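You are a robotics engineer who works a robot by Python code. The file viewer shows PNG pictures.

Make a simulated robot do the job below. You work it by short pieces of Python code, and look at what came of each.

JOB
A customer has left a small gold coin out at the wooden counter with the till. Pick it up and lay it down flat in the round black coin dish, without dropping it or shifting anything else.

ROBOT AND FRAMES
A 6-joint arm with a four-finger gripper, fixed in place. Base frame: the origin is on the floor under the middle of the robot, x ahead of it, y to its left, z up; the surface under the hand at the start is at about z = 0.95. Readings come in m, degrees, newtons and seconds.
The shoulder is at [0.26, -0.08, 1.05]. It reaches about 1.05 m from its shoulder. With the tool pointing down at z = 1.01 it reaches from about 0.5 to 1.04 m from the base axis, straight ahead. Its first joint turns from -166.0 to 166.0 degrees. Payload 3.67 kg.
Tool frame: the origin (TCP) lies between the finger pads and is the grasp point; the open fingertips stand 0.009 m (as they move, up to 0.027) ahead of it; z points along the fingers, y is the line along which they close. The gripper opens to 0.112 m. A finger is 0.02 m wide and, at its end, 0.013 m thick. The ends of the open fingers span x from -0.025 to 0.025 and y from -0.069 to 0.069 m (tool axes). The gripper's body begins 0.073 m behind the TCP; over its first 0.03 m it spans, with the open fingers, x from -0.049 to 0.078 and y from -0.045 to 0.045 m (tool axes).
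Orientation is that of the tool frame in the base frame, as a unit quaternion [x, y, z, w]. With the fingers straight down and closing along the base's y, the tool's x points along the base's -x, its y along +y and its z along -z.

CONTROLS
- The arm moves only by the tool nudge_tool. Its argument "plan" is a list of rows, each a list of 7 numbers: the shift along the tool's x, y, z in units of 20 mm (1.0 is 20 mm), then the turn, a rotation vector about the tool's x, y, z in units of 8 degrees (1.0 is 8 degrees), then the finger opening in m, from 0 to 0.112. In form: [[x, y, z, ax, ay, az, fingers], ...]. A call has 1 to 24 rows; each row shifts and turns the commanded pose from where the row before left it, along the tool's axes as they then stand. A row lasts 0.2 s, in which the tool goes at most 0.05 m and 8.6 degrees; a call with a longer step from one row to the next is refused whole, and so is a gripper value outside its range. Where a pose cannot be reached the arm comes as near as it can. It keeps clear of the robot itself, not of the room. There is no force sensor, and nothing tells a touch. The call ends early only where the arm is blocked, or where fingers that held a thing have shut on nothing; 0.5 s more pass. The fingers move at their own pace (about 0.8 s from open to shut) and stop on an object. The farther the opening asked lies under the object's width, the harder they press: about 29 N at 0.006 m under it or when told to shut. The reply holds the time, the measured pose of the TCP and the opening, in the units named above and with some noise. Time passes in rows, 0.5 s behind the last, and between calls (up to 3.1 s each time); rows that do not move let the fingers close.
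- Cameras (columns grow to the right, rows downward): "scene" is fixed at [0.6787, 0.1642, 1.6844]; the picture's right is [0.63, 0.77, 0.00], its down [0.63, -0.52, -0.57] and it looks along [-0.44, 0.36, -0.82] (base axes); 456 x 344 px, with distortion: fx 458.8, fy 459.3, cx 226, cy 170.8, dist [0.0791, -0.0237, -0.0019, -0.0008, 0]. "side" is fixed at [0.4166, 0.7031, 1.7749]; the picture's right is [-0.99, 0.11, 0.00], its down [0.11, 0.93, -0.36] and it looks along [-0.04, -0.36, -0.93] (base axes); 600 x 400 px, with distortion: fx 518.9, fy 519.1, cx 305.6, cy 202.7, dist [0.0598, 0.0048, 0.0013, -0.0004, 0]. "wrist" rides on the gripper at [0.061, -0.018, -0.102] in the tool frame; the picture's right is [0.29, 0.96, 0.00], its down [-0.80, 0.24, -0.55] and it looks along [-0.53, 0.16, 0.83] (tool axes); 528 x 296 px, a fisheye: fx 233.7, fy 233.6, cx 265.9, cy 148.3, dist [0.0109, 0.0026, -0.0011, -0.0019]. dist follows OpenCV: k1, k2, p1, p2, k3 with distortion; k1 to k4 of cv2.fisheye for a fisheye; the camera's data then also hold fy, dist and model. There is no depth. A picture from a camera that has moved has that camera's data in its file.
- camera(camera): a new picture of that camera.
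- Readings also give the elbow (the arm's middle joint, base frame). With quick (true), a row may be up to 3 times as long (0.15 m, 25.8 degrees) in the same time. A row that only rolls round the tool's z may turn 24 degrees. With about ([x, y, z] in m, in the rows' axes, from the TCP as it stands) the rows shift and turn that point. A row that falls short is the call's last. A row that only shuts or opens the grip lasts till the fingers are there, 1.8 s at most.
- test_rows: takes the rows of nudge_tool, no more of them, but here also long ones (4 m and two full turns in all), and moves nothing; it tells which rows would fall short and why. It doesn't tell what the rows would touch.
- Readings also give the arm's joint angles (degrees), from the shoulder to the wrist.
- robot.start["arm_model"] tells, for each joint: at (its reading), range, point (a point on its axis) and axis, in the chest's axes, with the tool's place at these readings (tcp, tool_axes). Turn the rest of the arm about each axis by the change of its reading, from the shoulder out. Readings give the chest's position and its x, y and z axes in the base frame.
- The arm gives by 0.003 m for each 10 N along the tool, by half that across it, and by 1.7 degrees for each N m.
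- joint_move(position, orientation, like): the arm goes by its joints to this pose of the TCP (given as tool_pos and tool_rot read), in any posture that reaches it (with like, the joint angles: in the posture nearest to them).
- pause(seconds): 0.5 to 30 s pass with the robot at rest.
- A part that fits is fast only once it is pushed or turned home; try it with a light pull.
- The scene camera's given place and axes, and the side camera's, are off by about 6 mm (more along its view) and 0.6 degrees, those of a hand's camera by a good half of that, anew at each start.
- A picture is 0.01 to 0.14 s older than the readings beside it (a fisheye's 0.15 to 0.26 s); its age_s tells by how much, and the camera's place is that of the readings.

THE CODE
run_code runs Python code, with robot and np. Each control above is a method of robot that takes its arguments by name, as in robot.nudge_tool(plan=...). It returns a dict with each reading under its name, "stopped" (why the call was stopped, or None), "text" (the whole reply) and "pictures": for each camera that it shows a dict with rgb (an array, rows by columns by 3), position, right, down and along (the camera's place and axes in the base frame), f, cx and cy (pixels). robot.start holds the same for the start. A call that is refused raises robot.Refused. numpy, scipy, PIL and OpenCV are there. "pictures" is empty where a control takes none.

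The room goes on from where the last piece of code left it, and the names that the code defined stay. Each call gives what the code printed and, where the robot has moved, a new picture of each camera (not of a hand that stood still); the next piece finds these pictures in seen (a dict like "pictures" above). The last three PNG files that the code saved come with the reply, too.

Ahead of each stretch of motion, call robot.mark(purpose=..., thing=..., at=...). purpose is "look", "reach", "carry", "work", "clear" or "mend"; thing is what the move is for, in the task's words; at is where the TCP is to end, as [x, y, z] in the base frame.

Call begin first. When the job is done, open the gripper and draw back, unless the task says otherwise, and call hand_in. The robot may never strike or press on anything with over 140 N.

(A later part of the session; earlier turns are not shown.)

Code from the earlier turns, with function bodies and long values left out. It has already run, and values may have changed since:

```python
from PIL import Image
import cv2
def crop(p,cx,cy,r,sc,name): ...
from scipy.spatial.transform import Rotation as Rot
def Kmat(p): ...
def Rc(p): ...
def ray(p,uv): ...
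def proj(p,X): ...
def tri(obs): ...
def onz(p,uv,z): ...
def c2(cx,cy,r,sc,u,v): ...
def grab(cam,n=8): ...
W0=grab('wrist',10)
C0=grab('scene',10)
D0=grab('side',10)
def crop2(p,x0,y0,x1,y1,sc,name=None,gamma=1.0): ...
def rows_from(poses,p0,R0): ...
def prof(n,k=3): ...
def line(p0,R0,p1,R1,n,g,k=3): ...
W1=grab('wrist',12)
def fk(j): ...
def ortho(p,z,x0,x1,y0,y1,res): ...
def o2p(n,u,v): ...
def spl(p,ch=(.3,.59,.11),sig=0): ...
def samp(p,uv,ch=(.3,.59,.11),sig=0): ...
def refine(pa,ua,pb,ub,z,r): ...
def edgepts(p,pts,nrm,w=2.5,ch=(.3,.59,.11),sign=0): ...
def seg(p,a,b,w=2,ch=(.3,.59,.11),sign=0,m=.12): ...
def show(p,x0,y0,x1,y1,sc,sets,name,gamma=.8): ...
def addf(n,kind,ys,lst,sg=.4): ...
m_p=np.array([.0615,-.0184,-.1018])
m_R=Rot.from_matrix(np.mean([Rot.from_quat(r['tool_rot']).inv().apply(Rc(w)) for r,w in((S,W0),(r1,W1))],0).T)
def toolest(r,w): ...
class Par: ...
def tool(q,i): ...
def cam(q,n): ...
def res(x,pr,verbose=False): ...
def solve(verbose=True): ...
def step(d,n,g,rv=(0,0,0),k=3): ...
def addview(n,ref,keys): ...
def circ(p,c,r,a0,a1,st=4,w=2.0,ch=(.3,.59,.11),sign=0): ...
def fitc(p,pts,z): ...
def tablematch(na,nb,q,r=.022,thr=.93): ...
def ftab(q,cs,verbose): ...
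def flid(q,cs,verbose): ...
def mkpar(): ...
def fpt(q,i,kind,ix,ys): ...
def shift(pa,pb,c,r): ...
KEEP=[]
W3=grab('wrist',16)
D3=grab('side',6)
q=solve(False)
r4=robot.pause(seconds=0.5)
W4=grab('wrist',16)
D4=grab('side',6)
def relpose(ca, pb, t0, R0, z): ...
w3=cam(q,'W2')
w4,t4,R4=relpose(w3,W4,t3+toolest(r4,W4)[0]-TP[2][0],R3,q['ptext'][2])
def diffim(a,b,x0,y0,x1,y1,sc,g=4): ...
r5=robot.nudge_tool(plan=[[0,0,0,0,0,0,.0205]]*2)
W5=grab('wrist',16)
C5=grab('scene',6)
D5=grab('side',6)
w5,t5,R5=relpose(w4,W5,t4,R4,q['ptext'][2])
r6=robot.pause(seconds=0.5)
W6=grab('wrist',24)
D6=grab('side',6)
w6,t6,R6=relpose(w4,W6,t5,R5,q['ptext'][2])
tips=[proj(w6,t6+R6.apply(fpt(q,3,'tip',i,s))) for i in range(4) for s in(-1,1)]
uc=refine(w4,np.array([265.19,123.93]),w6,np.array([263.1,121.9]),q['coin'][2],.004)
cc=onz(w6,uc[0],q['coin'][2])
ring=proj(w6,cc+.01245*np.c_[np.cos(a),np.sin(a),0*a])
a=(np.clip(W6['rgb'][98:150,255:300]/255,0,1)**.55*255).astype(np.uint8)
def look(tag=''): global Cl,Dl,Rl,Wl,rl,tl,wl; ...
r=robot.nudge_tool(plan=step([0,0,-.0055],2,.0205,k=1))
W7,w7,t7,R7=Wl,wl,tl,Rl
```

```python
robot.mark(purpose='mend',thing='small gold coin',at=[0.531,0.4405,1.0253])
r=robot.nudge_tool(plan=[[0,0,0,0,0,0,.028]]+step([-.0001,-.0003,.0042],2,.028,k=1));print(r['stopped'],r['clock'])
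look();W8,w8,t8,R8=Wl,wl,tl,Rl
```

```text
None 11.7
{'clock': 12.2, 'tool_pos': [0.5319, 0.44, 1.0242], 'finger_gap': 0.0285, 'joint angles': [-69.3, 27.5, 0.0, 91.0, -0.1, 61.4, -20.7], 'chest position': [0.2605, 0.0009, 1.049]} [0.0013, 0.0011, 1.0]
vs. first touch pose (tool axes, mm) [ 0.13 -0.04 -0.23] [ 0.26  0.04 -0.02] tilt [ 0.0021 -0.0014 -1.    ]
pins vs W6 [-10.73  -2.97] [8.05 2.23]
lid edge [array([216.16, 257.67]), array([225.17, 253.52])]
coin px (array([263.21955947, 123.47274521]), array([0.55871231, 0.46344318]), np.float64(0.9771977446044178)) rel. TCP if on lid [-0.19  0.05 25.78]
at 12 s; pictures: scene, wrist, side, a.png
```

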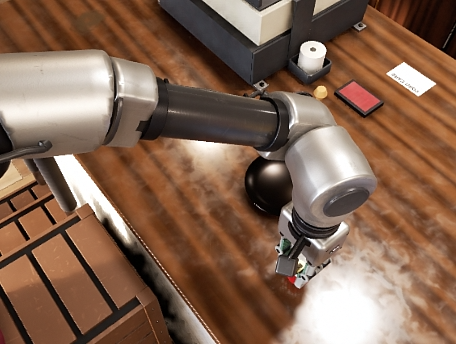

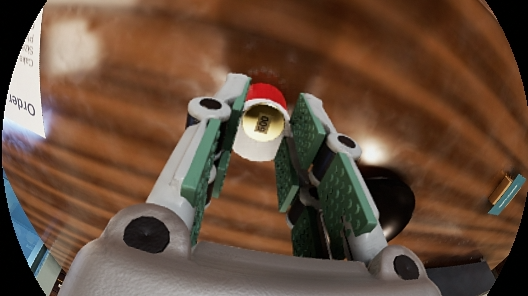

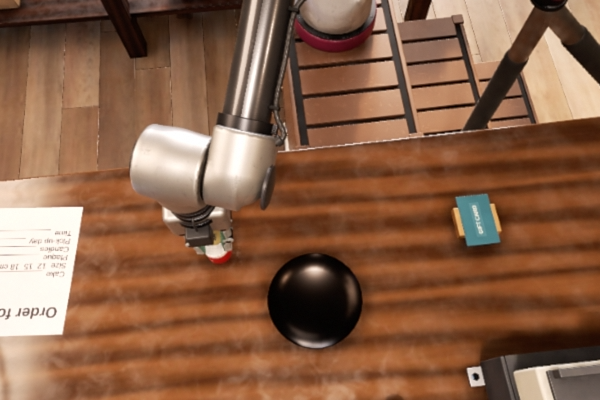

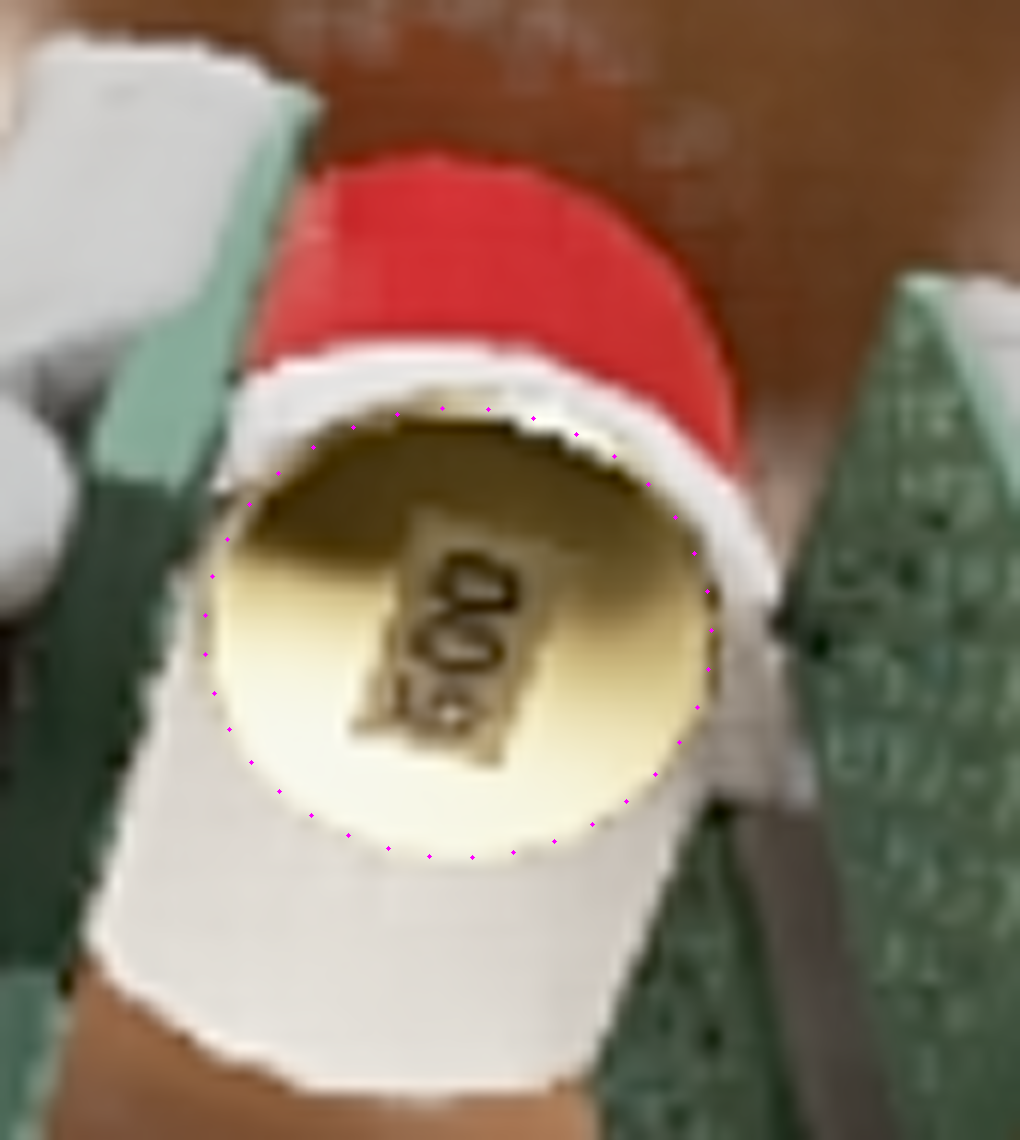

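```python
robot.mark(purpose='reach',thing='small gold coin',at=[0.531,0.4405,1.0253])
r=robot.nudge_tool(plan=[[0,0,0,0,0,0,.0249],[0,0,0,0,0,0,.0218]]);print(r['stopped'],r['clock'],r['finger_gap'])
look();W9,w9,t9,R9=Wl,wl,tl,Rl
print(shift(W8,W9,(263,124),7))
```

```text
None 17.6 0.0213
{'clock': 18.1, 'tool_pos': [0.531, 0.4407, 1.0245], 'finger_gap': 0.0213, 'joint angles': [-69.4, 27.5, 0.0, 90.8, 0.0, 61.8, -20.8], 'chest position': [0.2605, 0.0008, 1.049]} [0.0012, 0.001, 1.0]
vs. first touch pose (tool axes, mm) [-0.27  0.22 -1.67] [ 0.16  0.08 -0.04] tilt [ 2.7e-03  4.0e-04 -1.0e+00]
pins vs W6 [-0.96 -0.27] [0.63 0.04]
lid edge [array([216.17, 258.11]), array([225.47, 253.85])]
coin px (array([263.2698281, 123.1726381]), array([0.88704796, 1.9440667 ]), np.float64(0.9846516251585878)) rel. TCP if on lid [-0.7   0.22 27.22]
[ 0.09 -0.19]
at 18 s; pictures: scene, wrist, side, a.png
```

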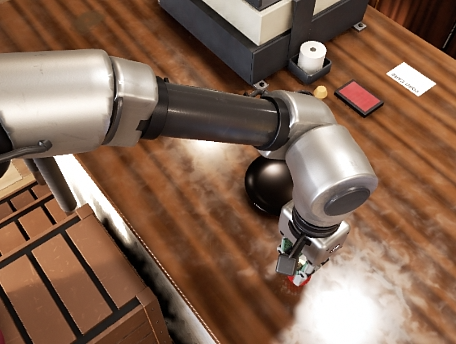

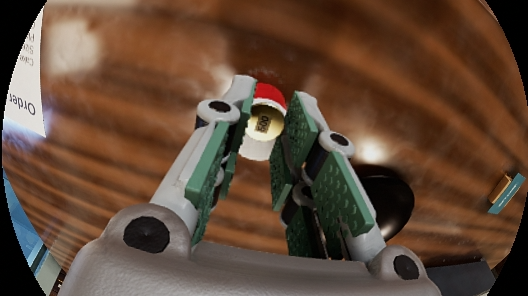

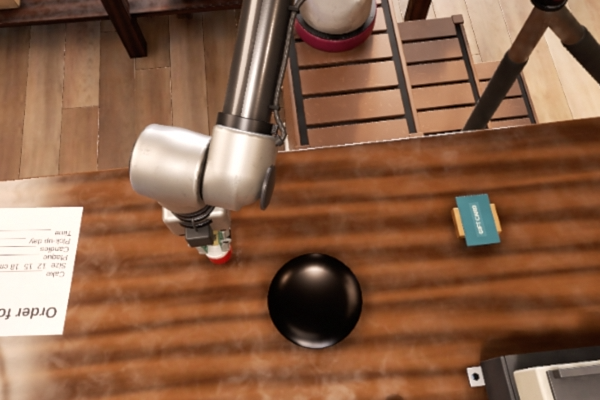

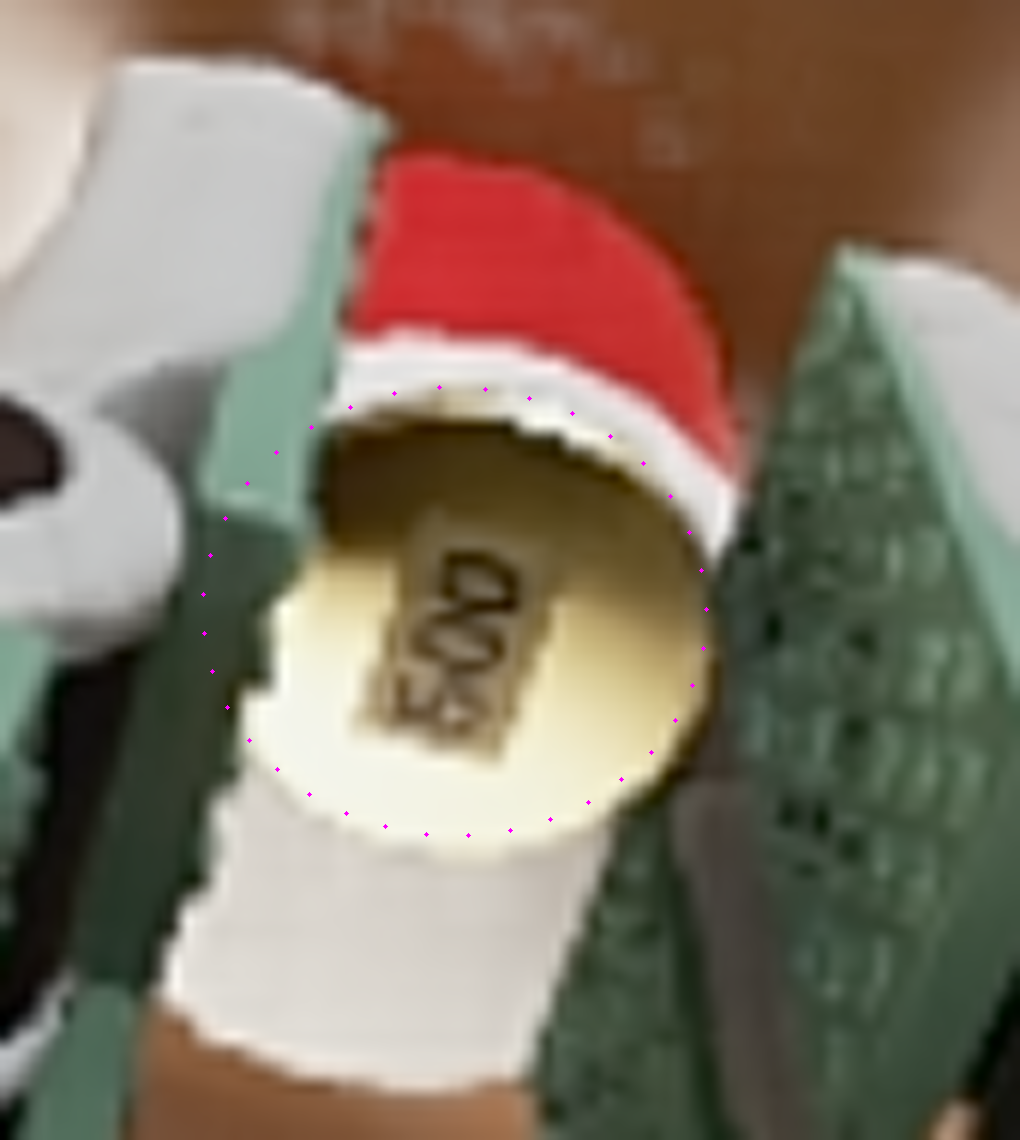

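```python
def nn(p,x0,y0,x1,y1,sc,g=.7): return cv2.resize((np.clip(p['rgb'][y0:y1,x0:x1]/255,0,1)**g*255).astype(np.uint8),None,fx=sc,fy=sc,interpolation=cv2.INTER_NEAREST)
Image.fromarray(np.hstack([nn(p,262,104,298,150,16) for p in(W8,W9,W7)])).save('a.png')
Image.fromarray(np.hstack([crop2(p,236,78,300,168,9,None,1.2) for p in(W8,W9,W7)])).save('b.png')
Image.fromarray(np.hstack([crop2(p,195,222,245,272,12,None,1.0) for p in(D6,Dl)]+[crop2(Cl,278,245,328,295,12,None,1.0)])).save('c.png')
for n,w in (('3',w3),('4',w4),('6',w6),('7',w7),('8',w8),('9',w9)):
    l=onz(w,circ(w,q['lid'][:3]+[.0005,.0005,0],.0209,66,108,2,w=2.5,sign=-1),q['lid'][2]);a=np.mean(np.linalg.norm(l[:,:2]-q['lid'][:2],axis=1))
    l=onz(w,circ(w,[.5305,.450,.990],.0209,245,285,2,w=3,ch=(0,1,0),sign=-1),.990);b=np.mean(np.linalg.norm(l[:,:2]-q['lid'][:2],axis=1))
    l=onz(w,circ(w,[.5305,.450,.9497],.0195,235,280,2,w=3,ch=(1,-1.5,0),sign=-1),.9497);c=np.mean(np.linalg.norm(l[:,:2]-q['lid'][:2],axis=1))
    u=refine(w8,np.array([263.22,123.47]),w,{'3':(263,115),'4':(265.2,123.9),'6':(263.3,121.6),'7':(262.3,120.5),'8':(263.2,123.5),'9':(263.3,123.2)}[n]+np.zeros(2),.9997,.005)[0]
    print(n,'lid far',round(a*1000,2),'lid near',round(-b*1000,2),'foot',round(-c*1000,2),'coin',(onz(w,u,.9997)[:2]*1000).round(2))
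```

```text
3 lid far 20.97 lid near -22.1 foot -19.22 coin [529.61 439.65]
4 lid far 21.09 lid near -21.81 foot -19.16 coin [529.46 440.12]
6 lid far 21.38 lid near -21.8 foot -18.89 coin [531.21 440.07]
7 lid far 21.22 lid near -21.68 foot -18.87 coin [530.95 440.12]
8 lid far 21.29 lid near -21.63 foot -18.87 coin [530.81 440.22]
9 lid far 22.0 lid near -20.99 foot -18.24 coin [530.33 441.13]
at 18 s; pictures: a.png, b.png, c.png
```

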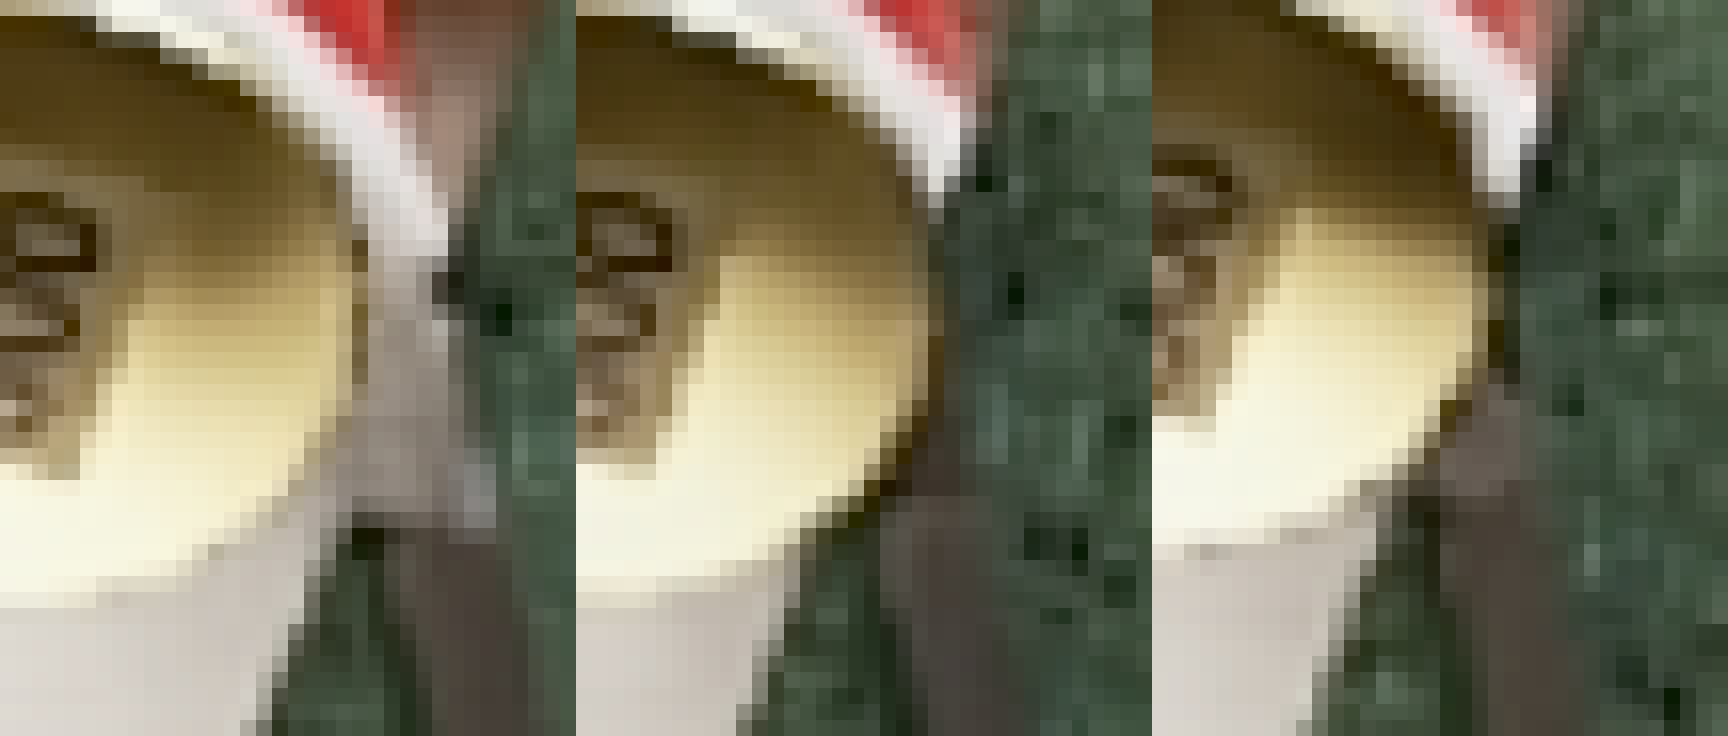

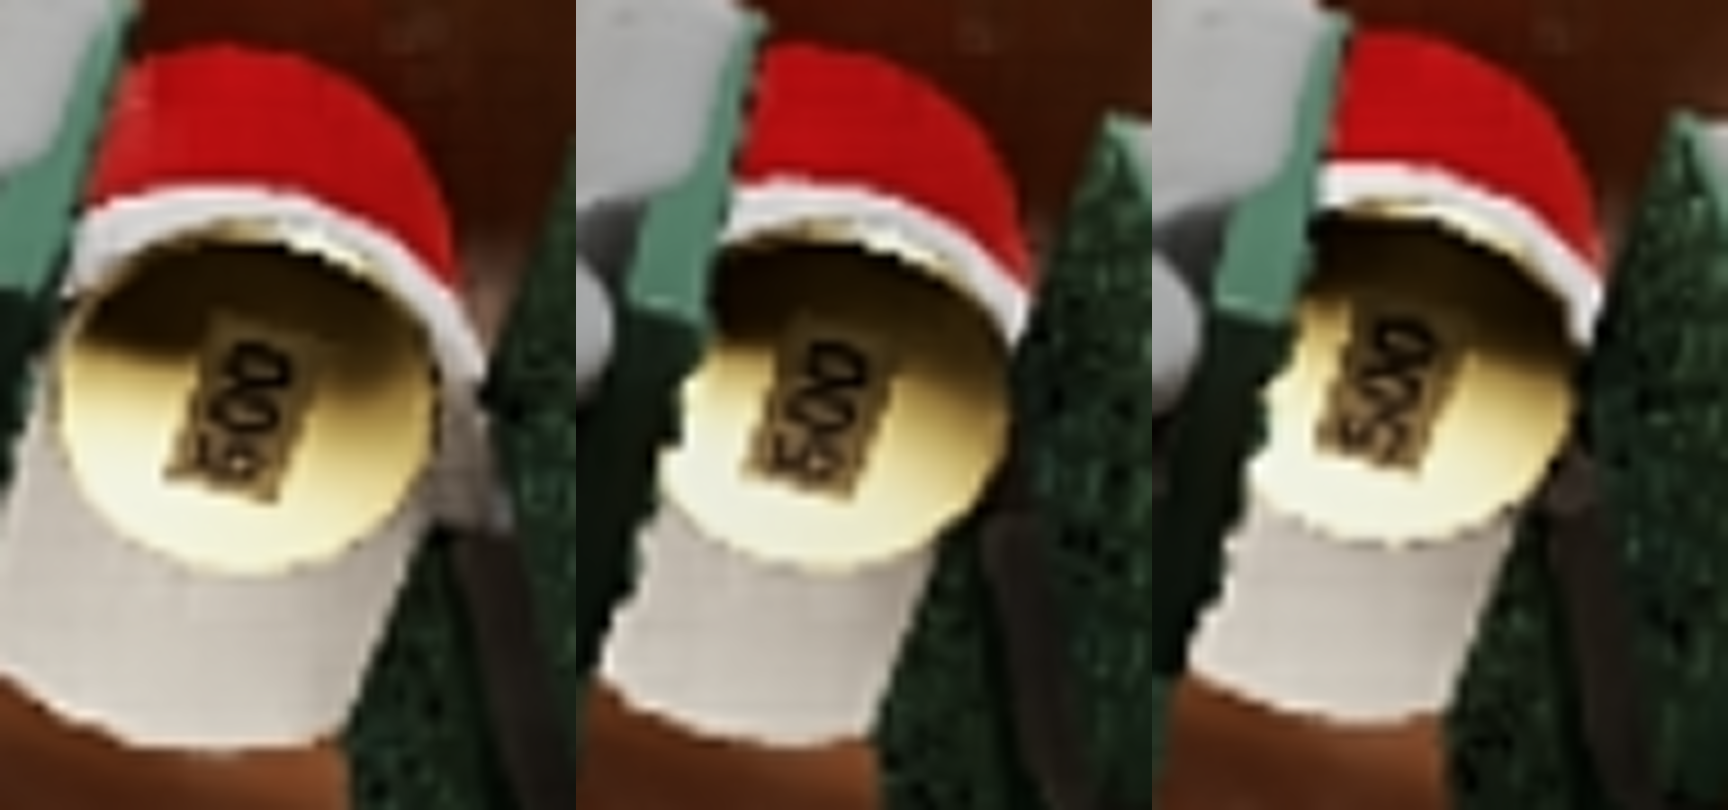

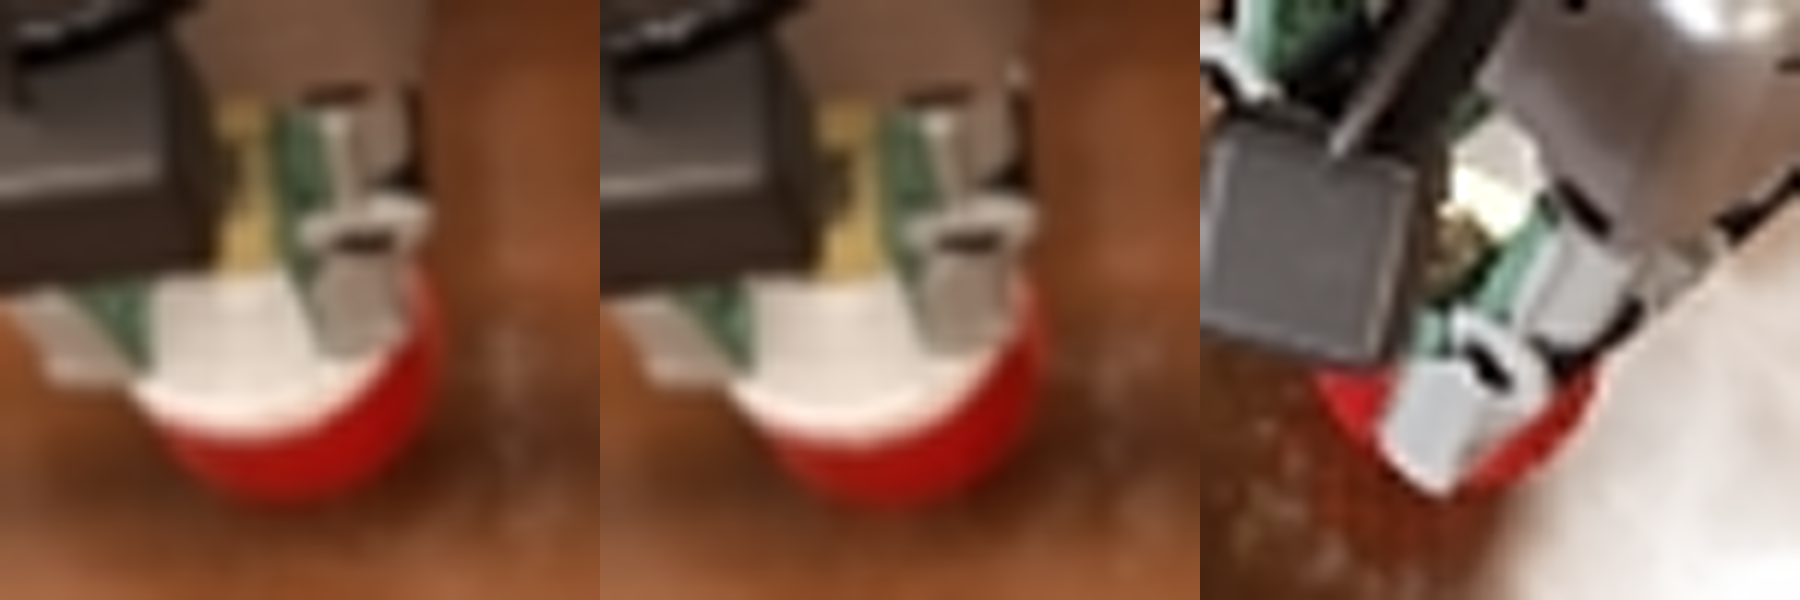

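```python
Ds=[p for p in KEEP if p['rgb'].shape[1]==600 and 'all' in p]
seenid=[];Du=[]
for p in Ds:
    if id(p['all']) not in seenid: seenid.append(id(p['all']));Du.append(p)
D7,D8,D9=Du[-3:];C9=Cl
for n,p in (('0',D0),('3',D3),('4',D4),('6',D6),('7',D7),('8',D8),('9',D9)):
    e=edgepts(p,np.array([(u,244.3) for u in(214.,214.5,215,215.5,216)]),[np.array([0,1.])]*5,2.5,(0,0,1),1);print(n,e[:,1].round(2))
Image.fromarray(np.hstack([crop2(p,288,82,322,112,22,None,.8) for p in(W1,W3)])).save('a.png')
Image.fromarray(np.hstack([crop2(p,220,64,260,94,20,None,.8) for p in(W4,W8)])).save('b.png')
Image.fromarray(np.hstack([crop2(W0,328,145,368,200,16,None,.8),crop2(W0,135,95,175,150,16,None,.8)])).save('c.png')
```

```text
0 [244.45 244.45 244.45 244.4  244.35]
3 [244.55 244.5  244.45 244.45 244.4 ]
4 [244.55 244.55 244.55 244.5  244.45]
6 [244.55 244.55 244.5  244.5  244.45]
7 [244.55 244.55 244.55 244.55 244.55]
8 [244.55 244.55 244.55 244.5  244.45]
9 [245.45 245.4  245.35 245.25 245.1 ]
at 18 s; pictures: a.png, b.png, c.png
```

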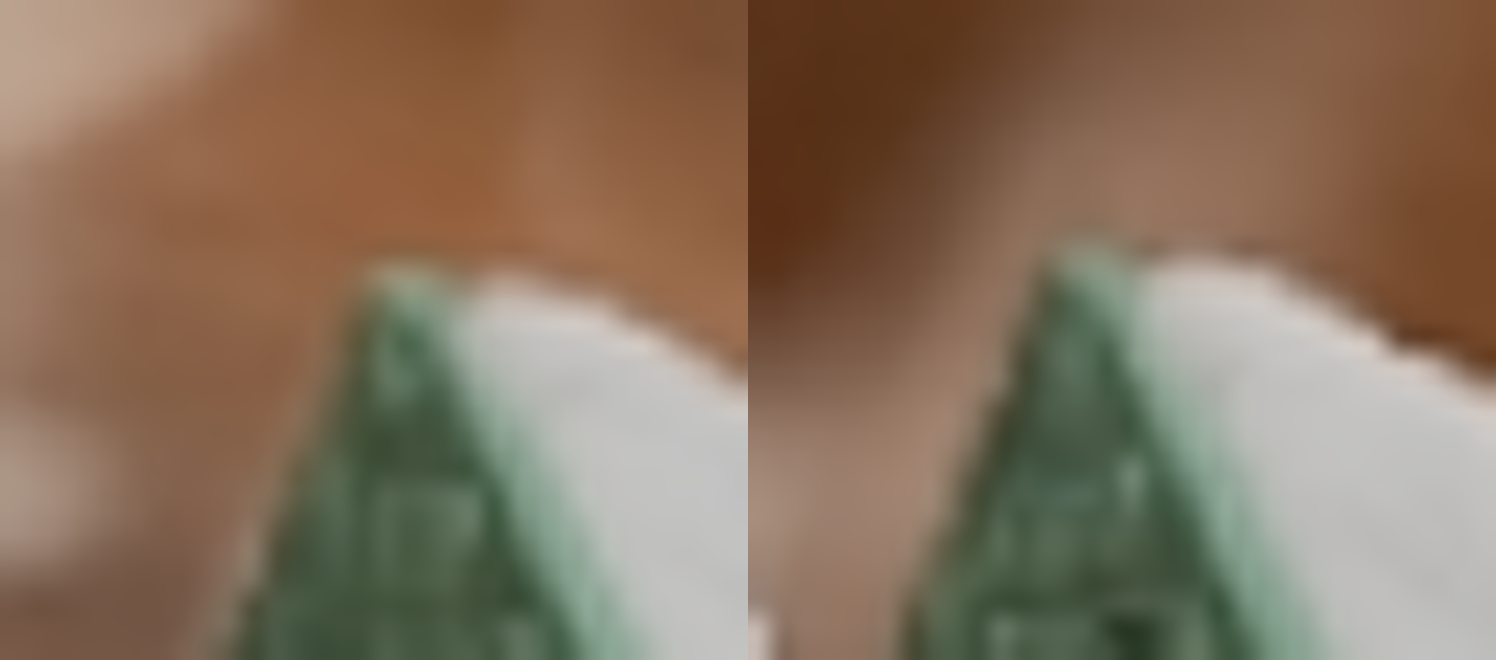

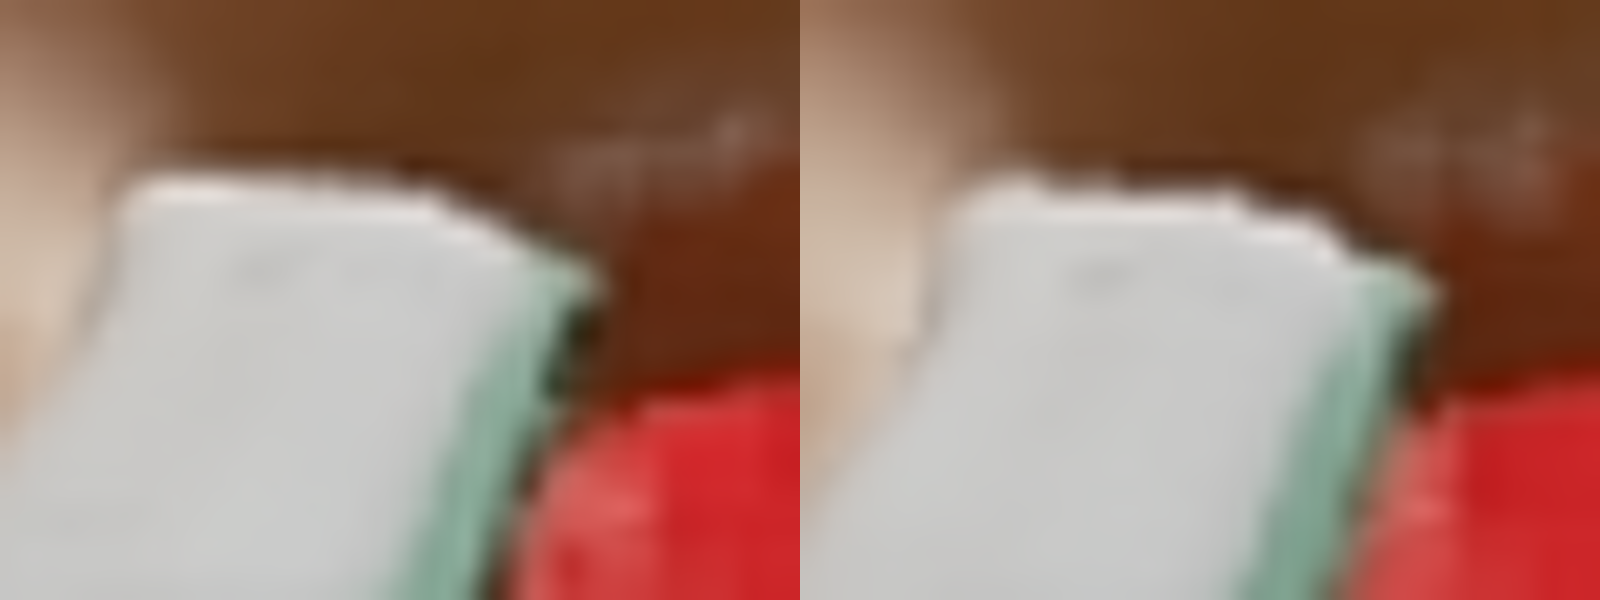

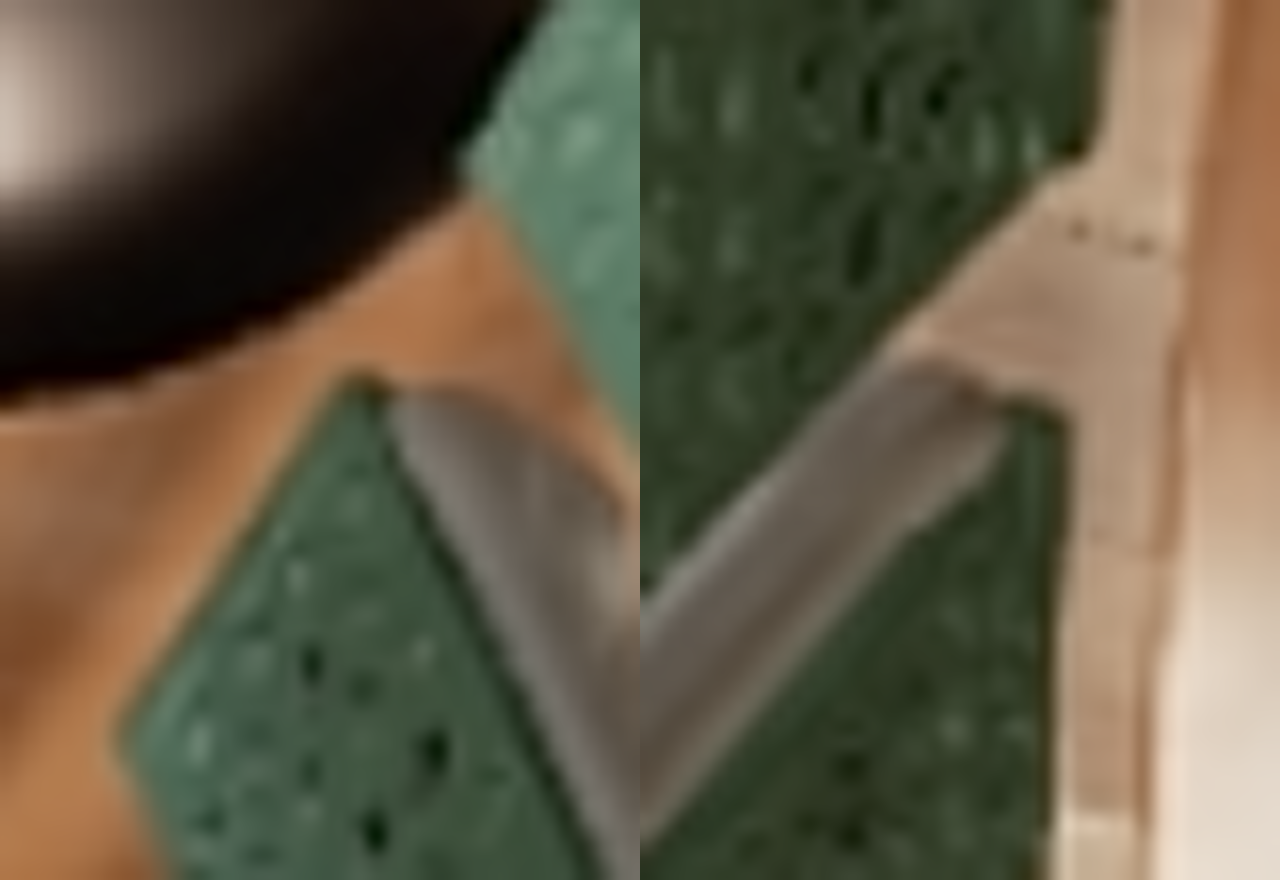

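```python
wt=dict(W0);wt['position']=m_p+q['Wp'];wt['right'],wt['down'],wt['along']=(m_R*Rot.from_rotvec(q['Wr'])).as_matrix().T
def sideview(p,x,ys,g,z0,gam=.6):
    a=np.arange(-.004,.018,.00005);b=np.arange(-.010,.005,.00005);A,B=np.meshgrid(a,b)
    X=np.c_[np.full(A.size,x),ys*(g+A.ravel()),z0+B.ravel()]
    uv=proj(wt,X).reshape(*A.shape,2).astype(np.float32)
    im=cv2.remap(np.asarray(p['rgb'],np.float32),uv[...,0],uv[...,1],cv2.INTER_CUBIC);im=((np.clip(im,0,255)/255)**gam*255).astype(np.uint8).copy()
    for k in(200,240): im[k,::6]=(255,0,255)
    for k in(80,180,280): im[::6,k]=(255,0,255)
    return im
rowsI=[]
rowsI.append(np.hstack([sideview(W0,.0247,-1,.0565,.0089),sideview(W0,-.0051,-1,.0565,.0089),sideview(W0,.0247,1,.0565,.0089),sideview(W0,-.0051,1,.0565,.0089)]))
rowsI.append(np.hstack([sideview(W3,.0247,-1,.01555,.0267),sideview(W1,.0247,1,.0176,.0267),sideview(W1,-.0051,1,.0176,.0267),sideview(W3,-.0051,1,.0155,.0267)]))
rowsI.append(np.hstack([sideview(W8,.0247,-1,.01455,.0267),sideview(W8,.0247,1,.0145,.0267),sideview(W8,-.0051,1,.0145,.0267),sideview(W7,-.0051,1,.0105,.0267)]))
Image.fromarray(np.vstack(rowsI)).save('a.png')
Image.fromarray(np.hstack([crop2(C0,210,70,245,105,20,None,.8),crop2(C0,138,110,173,145,20,None,.8)])).save('b.png')
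crop2(D0,355,165,420,205,16,'c.png',.8);
```

```text
at 18 s; pictures: a.png, b.png, c.png
```

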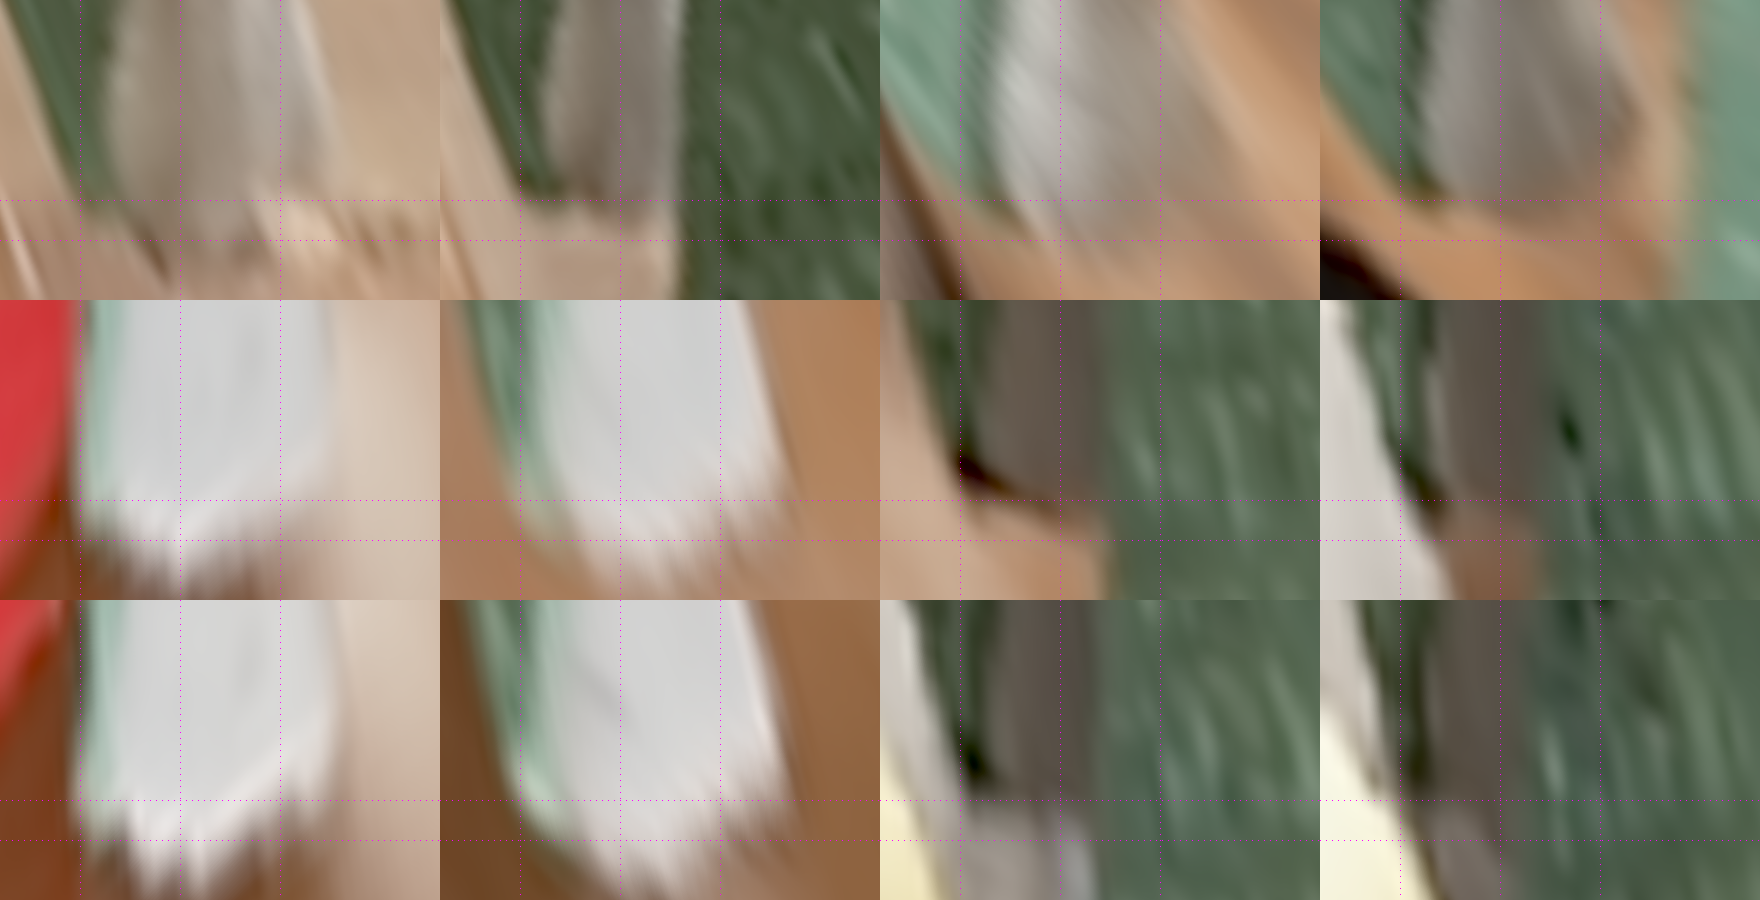

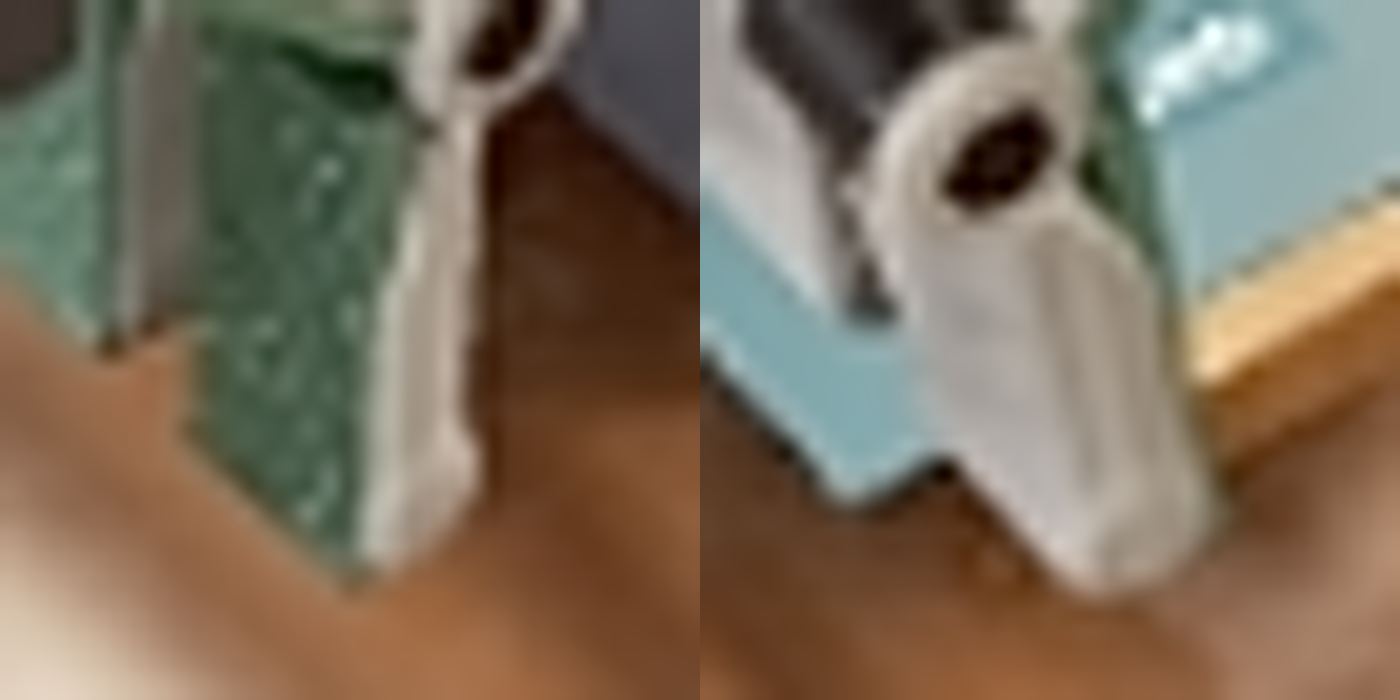

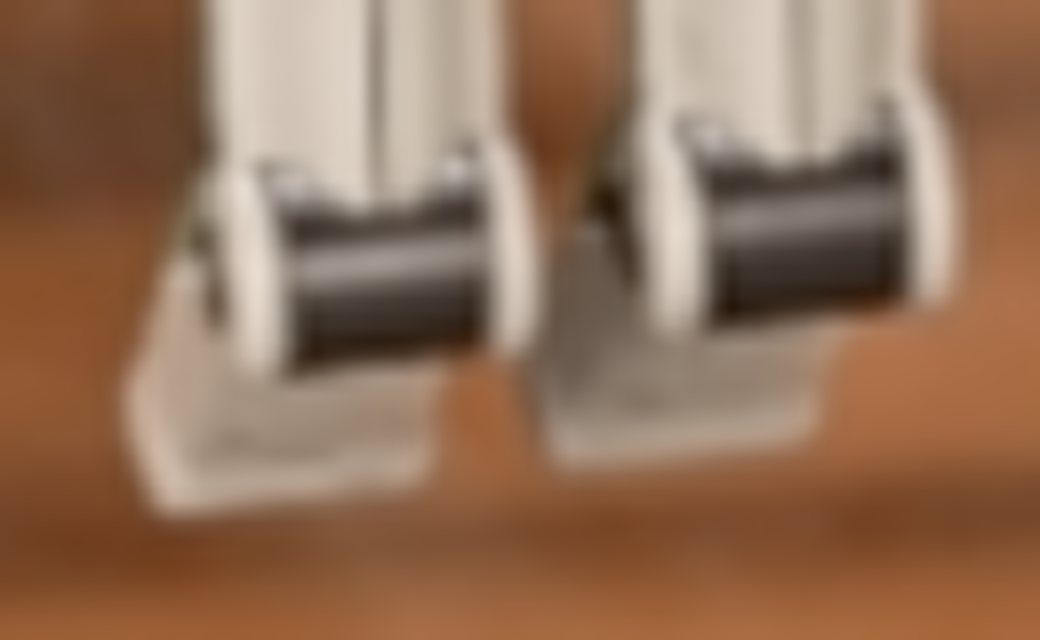

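```python
robot.mark(purpose='mend',thing='small gold coin',at=[0.5305,0.4198,1.025])
def pts2rows(P,gs):
    P=np.array(P,float)/1000;d=np.diff(np.vstack([np.zeros(3),P]),axis=0)
    return [[*map(float,a/.02),0,0,0,g] for a,g in zip(d,gs)]
Pp=[(0,0,-3),(0,0,-5.5),(3,0,-6.5),(10,.1,-6.5),(17,.2,-6.5),(20.5,.3,-5.5),(20.5,.3,-2),(20.5,.3,.6)]
r=robot.nudge_tool(plan=pts2rows(Pp,[.0218]+[.0306]*7));print(r['stopped'],r['clock'])
cc=np.array([.5303,.4411,.9997])
look();W10,w10,t10,R10,D10=Wl,wl,tl,Rl,Dl
a=np.radians(np.arange(0,360,10));show(Wl,210,95,305,200,11,[proj(wl,cc+.01265*np.c_[np.cos(a),np.sin(a),0*a])],'a.png',.8)
crop2(Dl,180,200,255,275,12,'b.png',0.8);crop2(Cl,260,235,335,310,12,'c.png',0.8);
```

```text
None 20.0
{'clock': 20.5, 'tool_pos': [0.5306, 0.4198, 1.0234], 'finger_gap': 0.0305, 'joint angles': [-68.6, 25.3, 0.0, 94.7, 0.1, 60.0, -21.6], 'chest position': [0.2605, 0.0007, 1.049]} [0.0012, 0.0009, 1.0]
vs. first touch pose (tool axes, mm) [20.26  0.45  0.11] [ 0.08  0.07 -0.09] tilt [ 0.0025  0.0017 -1.    ]
pins vs W6 [-13.2   -3.55] [9.94 2.77]
lid edge [array([216.17, 258.23]), array([225.39, 253.8 ])]
coin px (array([253.35783655, 151.52080159]), array([-0.35446354,  0.04706829]), np.float64(0.7972145776490553)) rel. TCP if on lid [-21.3   -0.26  25.41]
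at 21 s; pictures: scene, wrist, side, a.png, b.png, c.png
```

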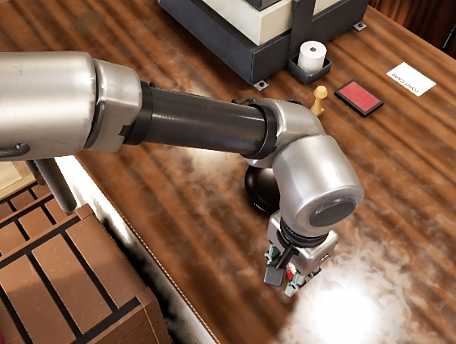

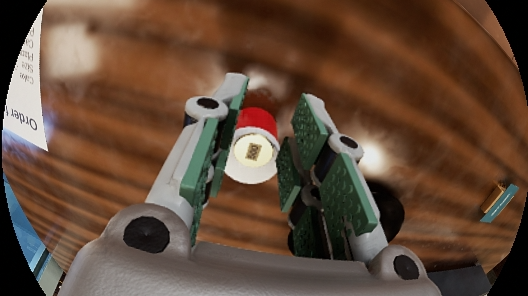

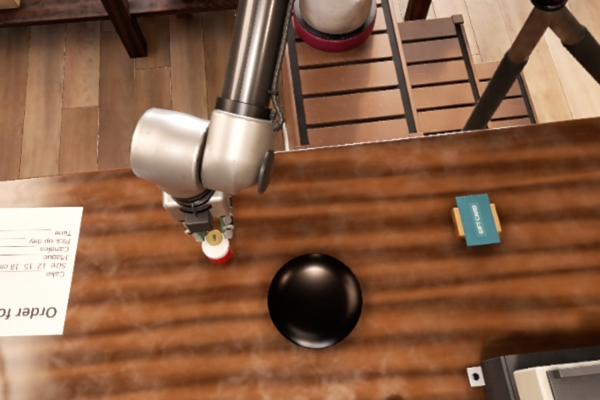

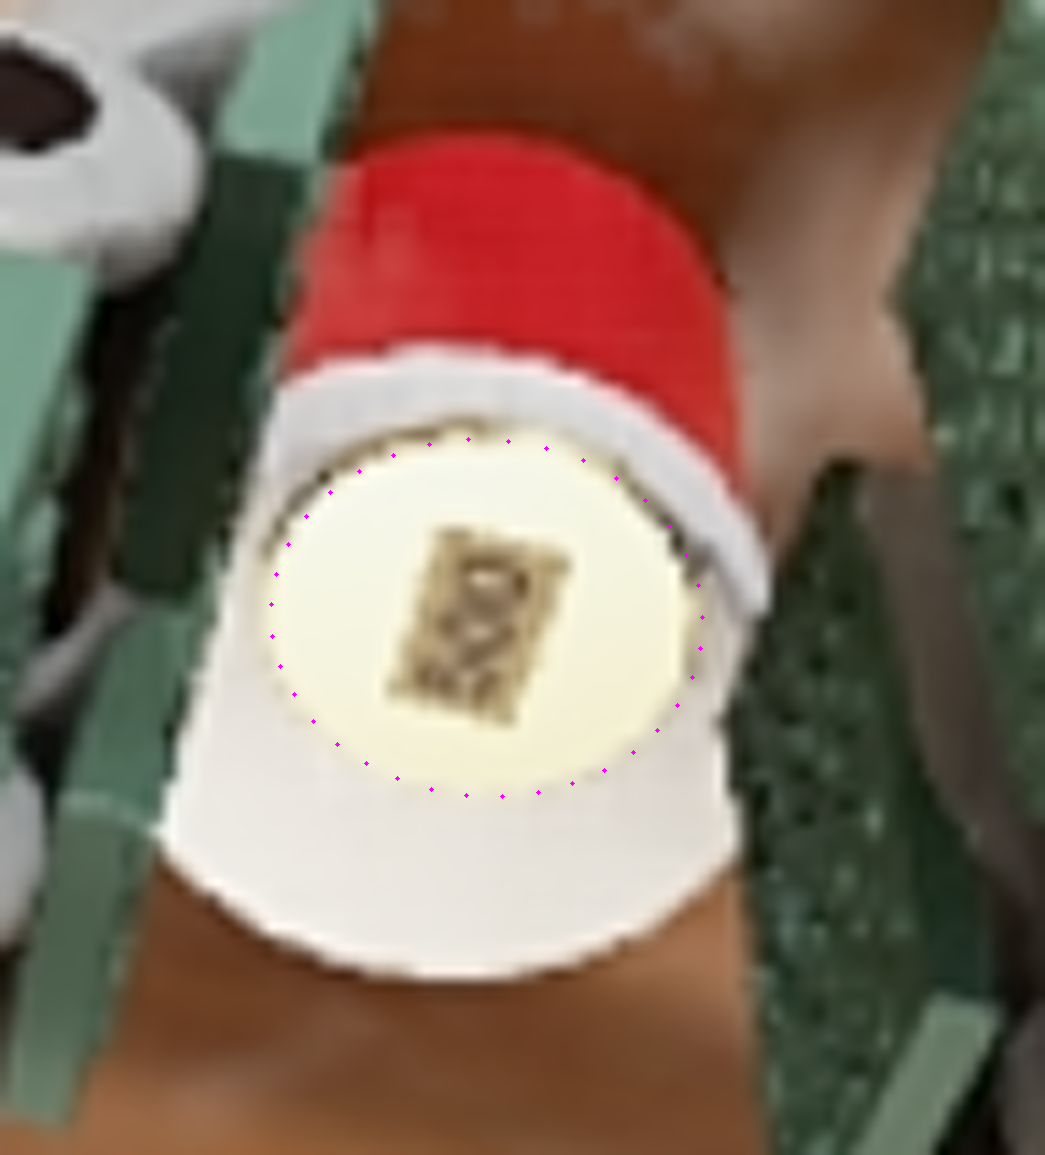

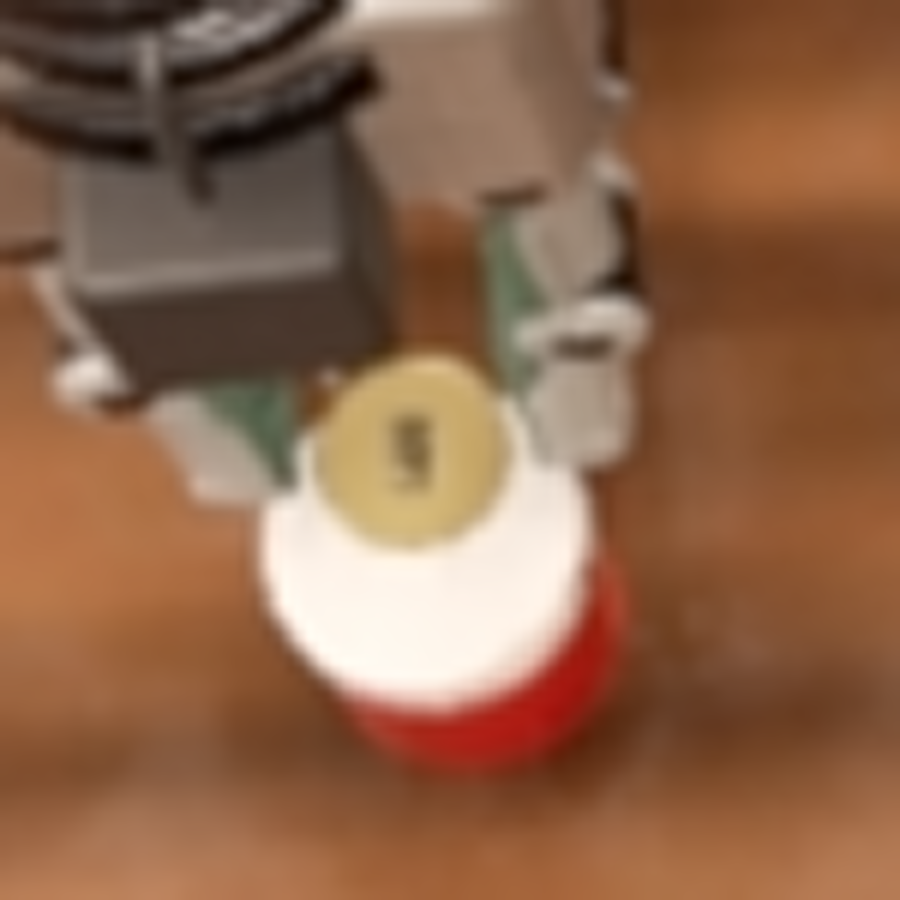

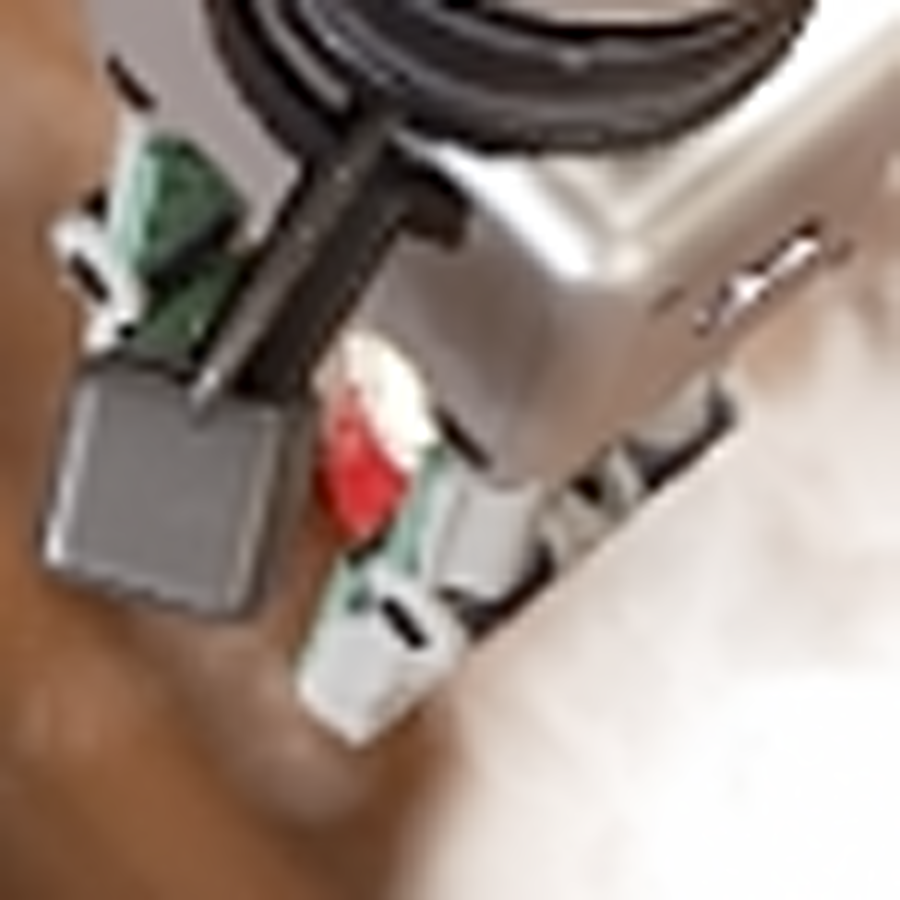

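```python
robot.mark(purpose='reach',thing='small gold coin',at=[0.5305,0.4198,1.025])
r=robot.nudge_tool(plan=[[0,0,0,0,0,0,.0274],[0,0,0,0,0,0,.0242]]);print(r['stopped'],r['clock'],r['finger_gap'])
look();W11,w11,t11,R11,D11=Wl,wl,tl,Rl,Dl
print(shift(W10,W11,(253,151),7))
a=np.radians(np.arange(0,360,10));show(Wl,210,95,305,200,11,[proj(wl,cc+.01265*np.c_[np.cos(a),np.sin(a),0*a])],'a.png',.8)
crop2(Dl,180,200,255,275,12,'b.png',0.8);
```

```text
None 21.5 0.0229
{'clock': 22.0, 'tool_pos': [0.5308, 0.4203, 1.0267], 'finger_gap': 0.0229, 'joint angles': [-68.6, 25.1, 0.0, 94.8, 0.1, 59.8, -21.6], 'chest position': [0.2605, 0.0006, 1.049]} [0.0012, 0.0008, 1.0]
vs. first touch pose (tool axes, mm) [20.22  0.47 -1.34] [ 0.19 -0.26 -0.04] tilt [-3.2e-03 -1.0e-04 -1.0e+00]
pins vs W6 [-3.31 -0.99] [2.62 0.72]
lid edge [array([216.17, 258.24]), array([225.63, 254.01])]
coin px (array([253.80450121, 150.34505046]), array([-0.15335314,  0.44882218]), np.float64(0.8162544907513735)) rel. TCP if on lid [-2.138e+01 -1.000e-02  2.697e+01]
[ 0.6  -1.37]
at 22 s; pictures: scene, wrist, side, a.png, b.png
```

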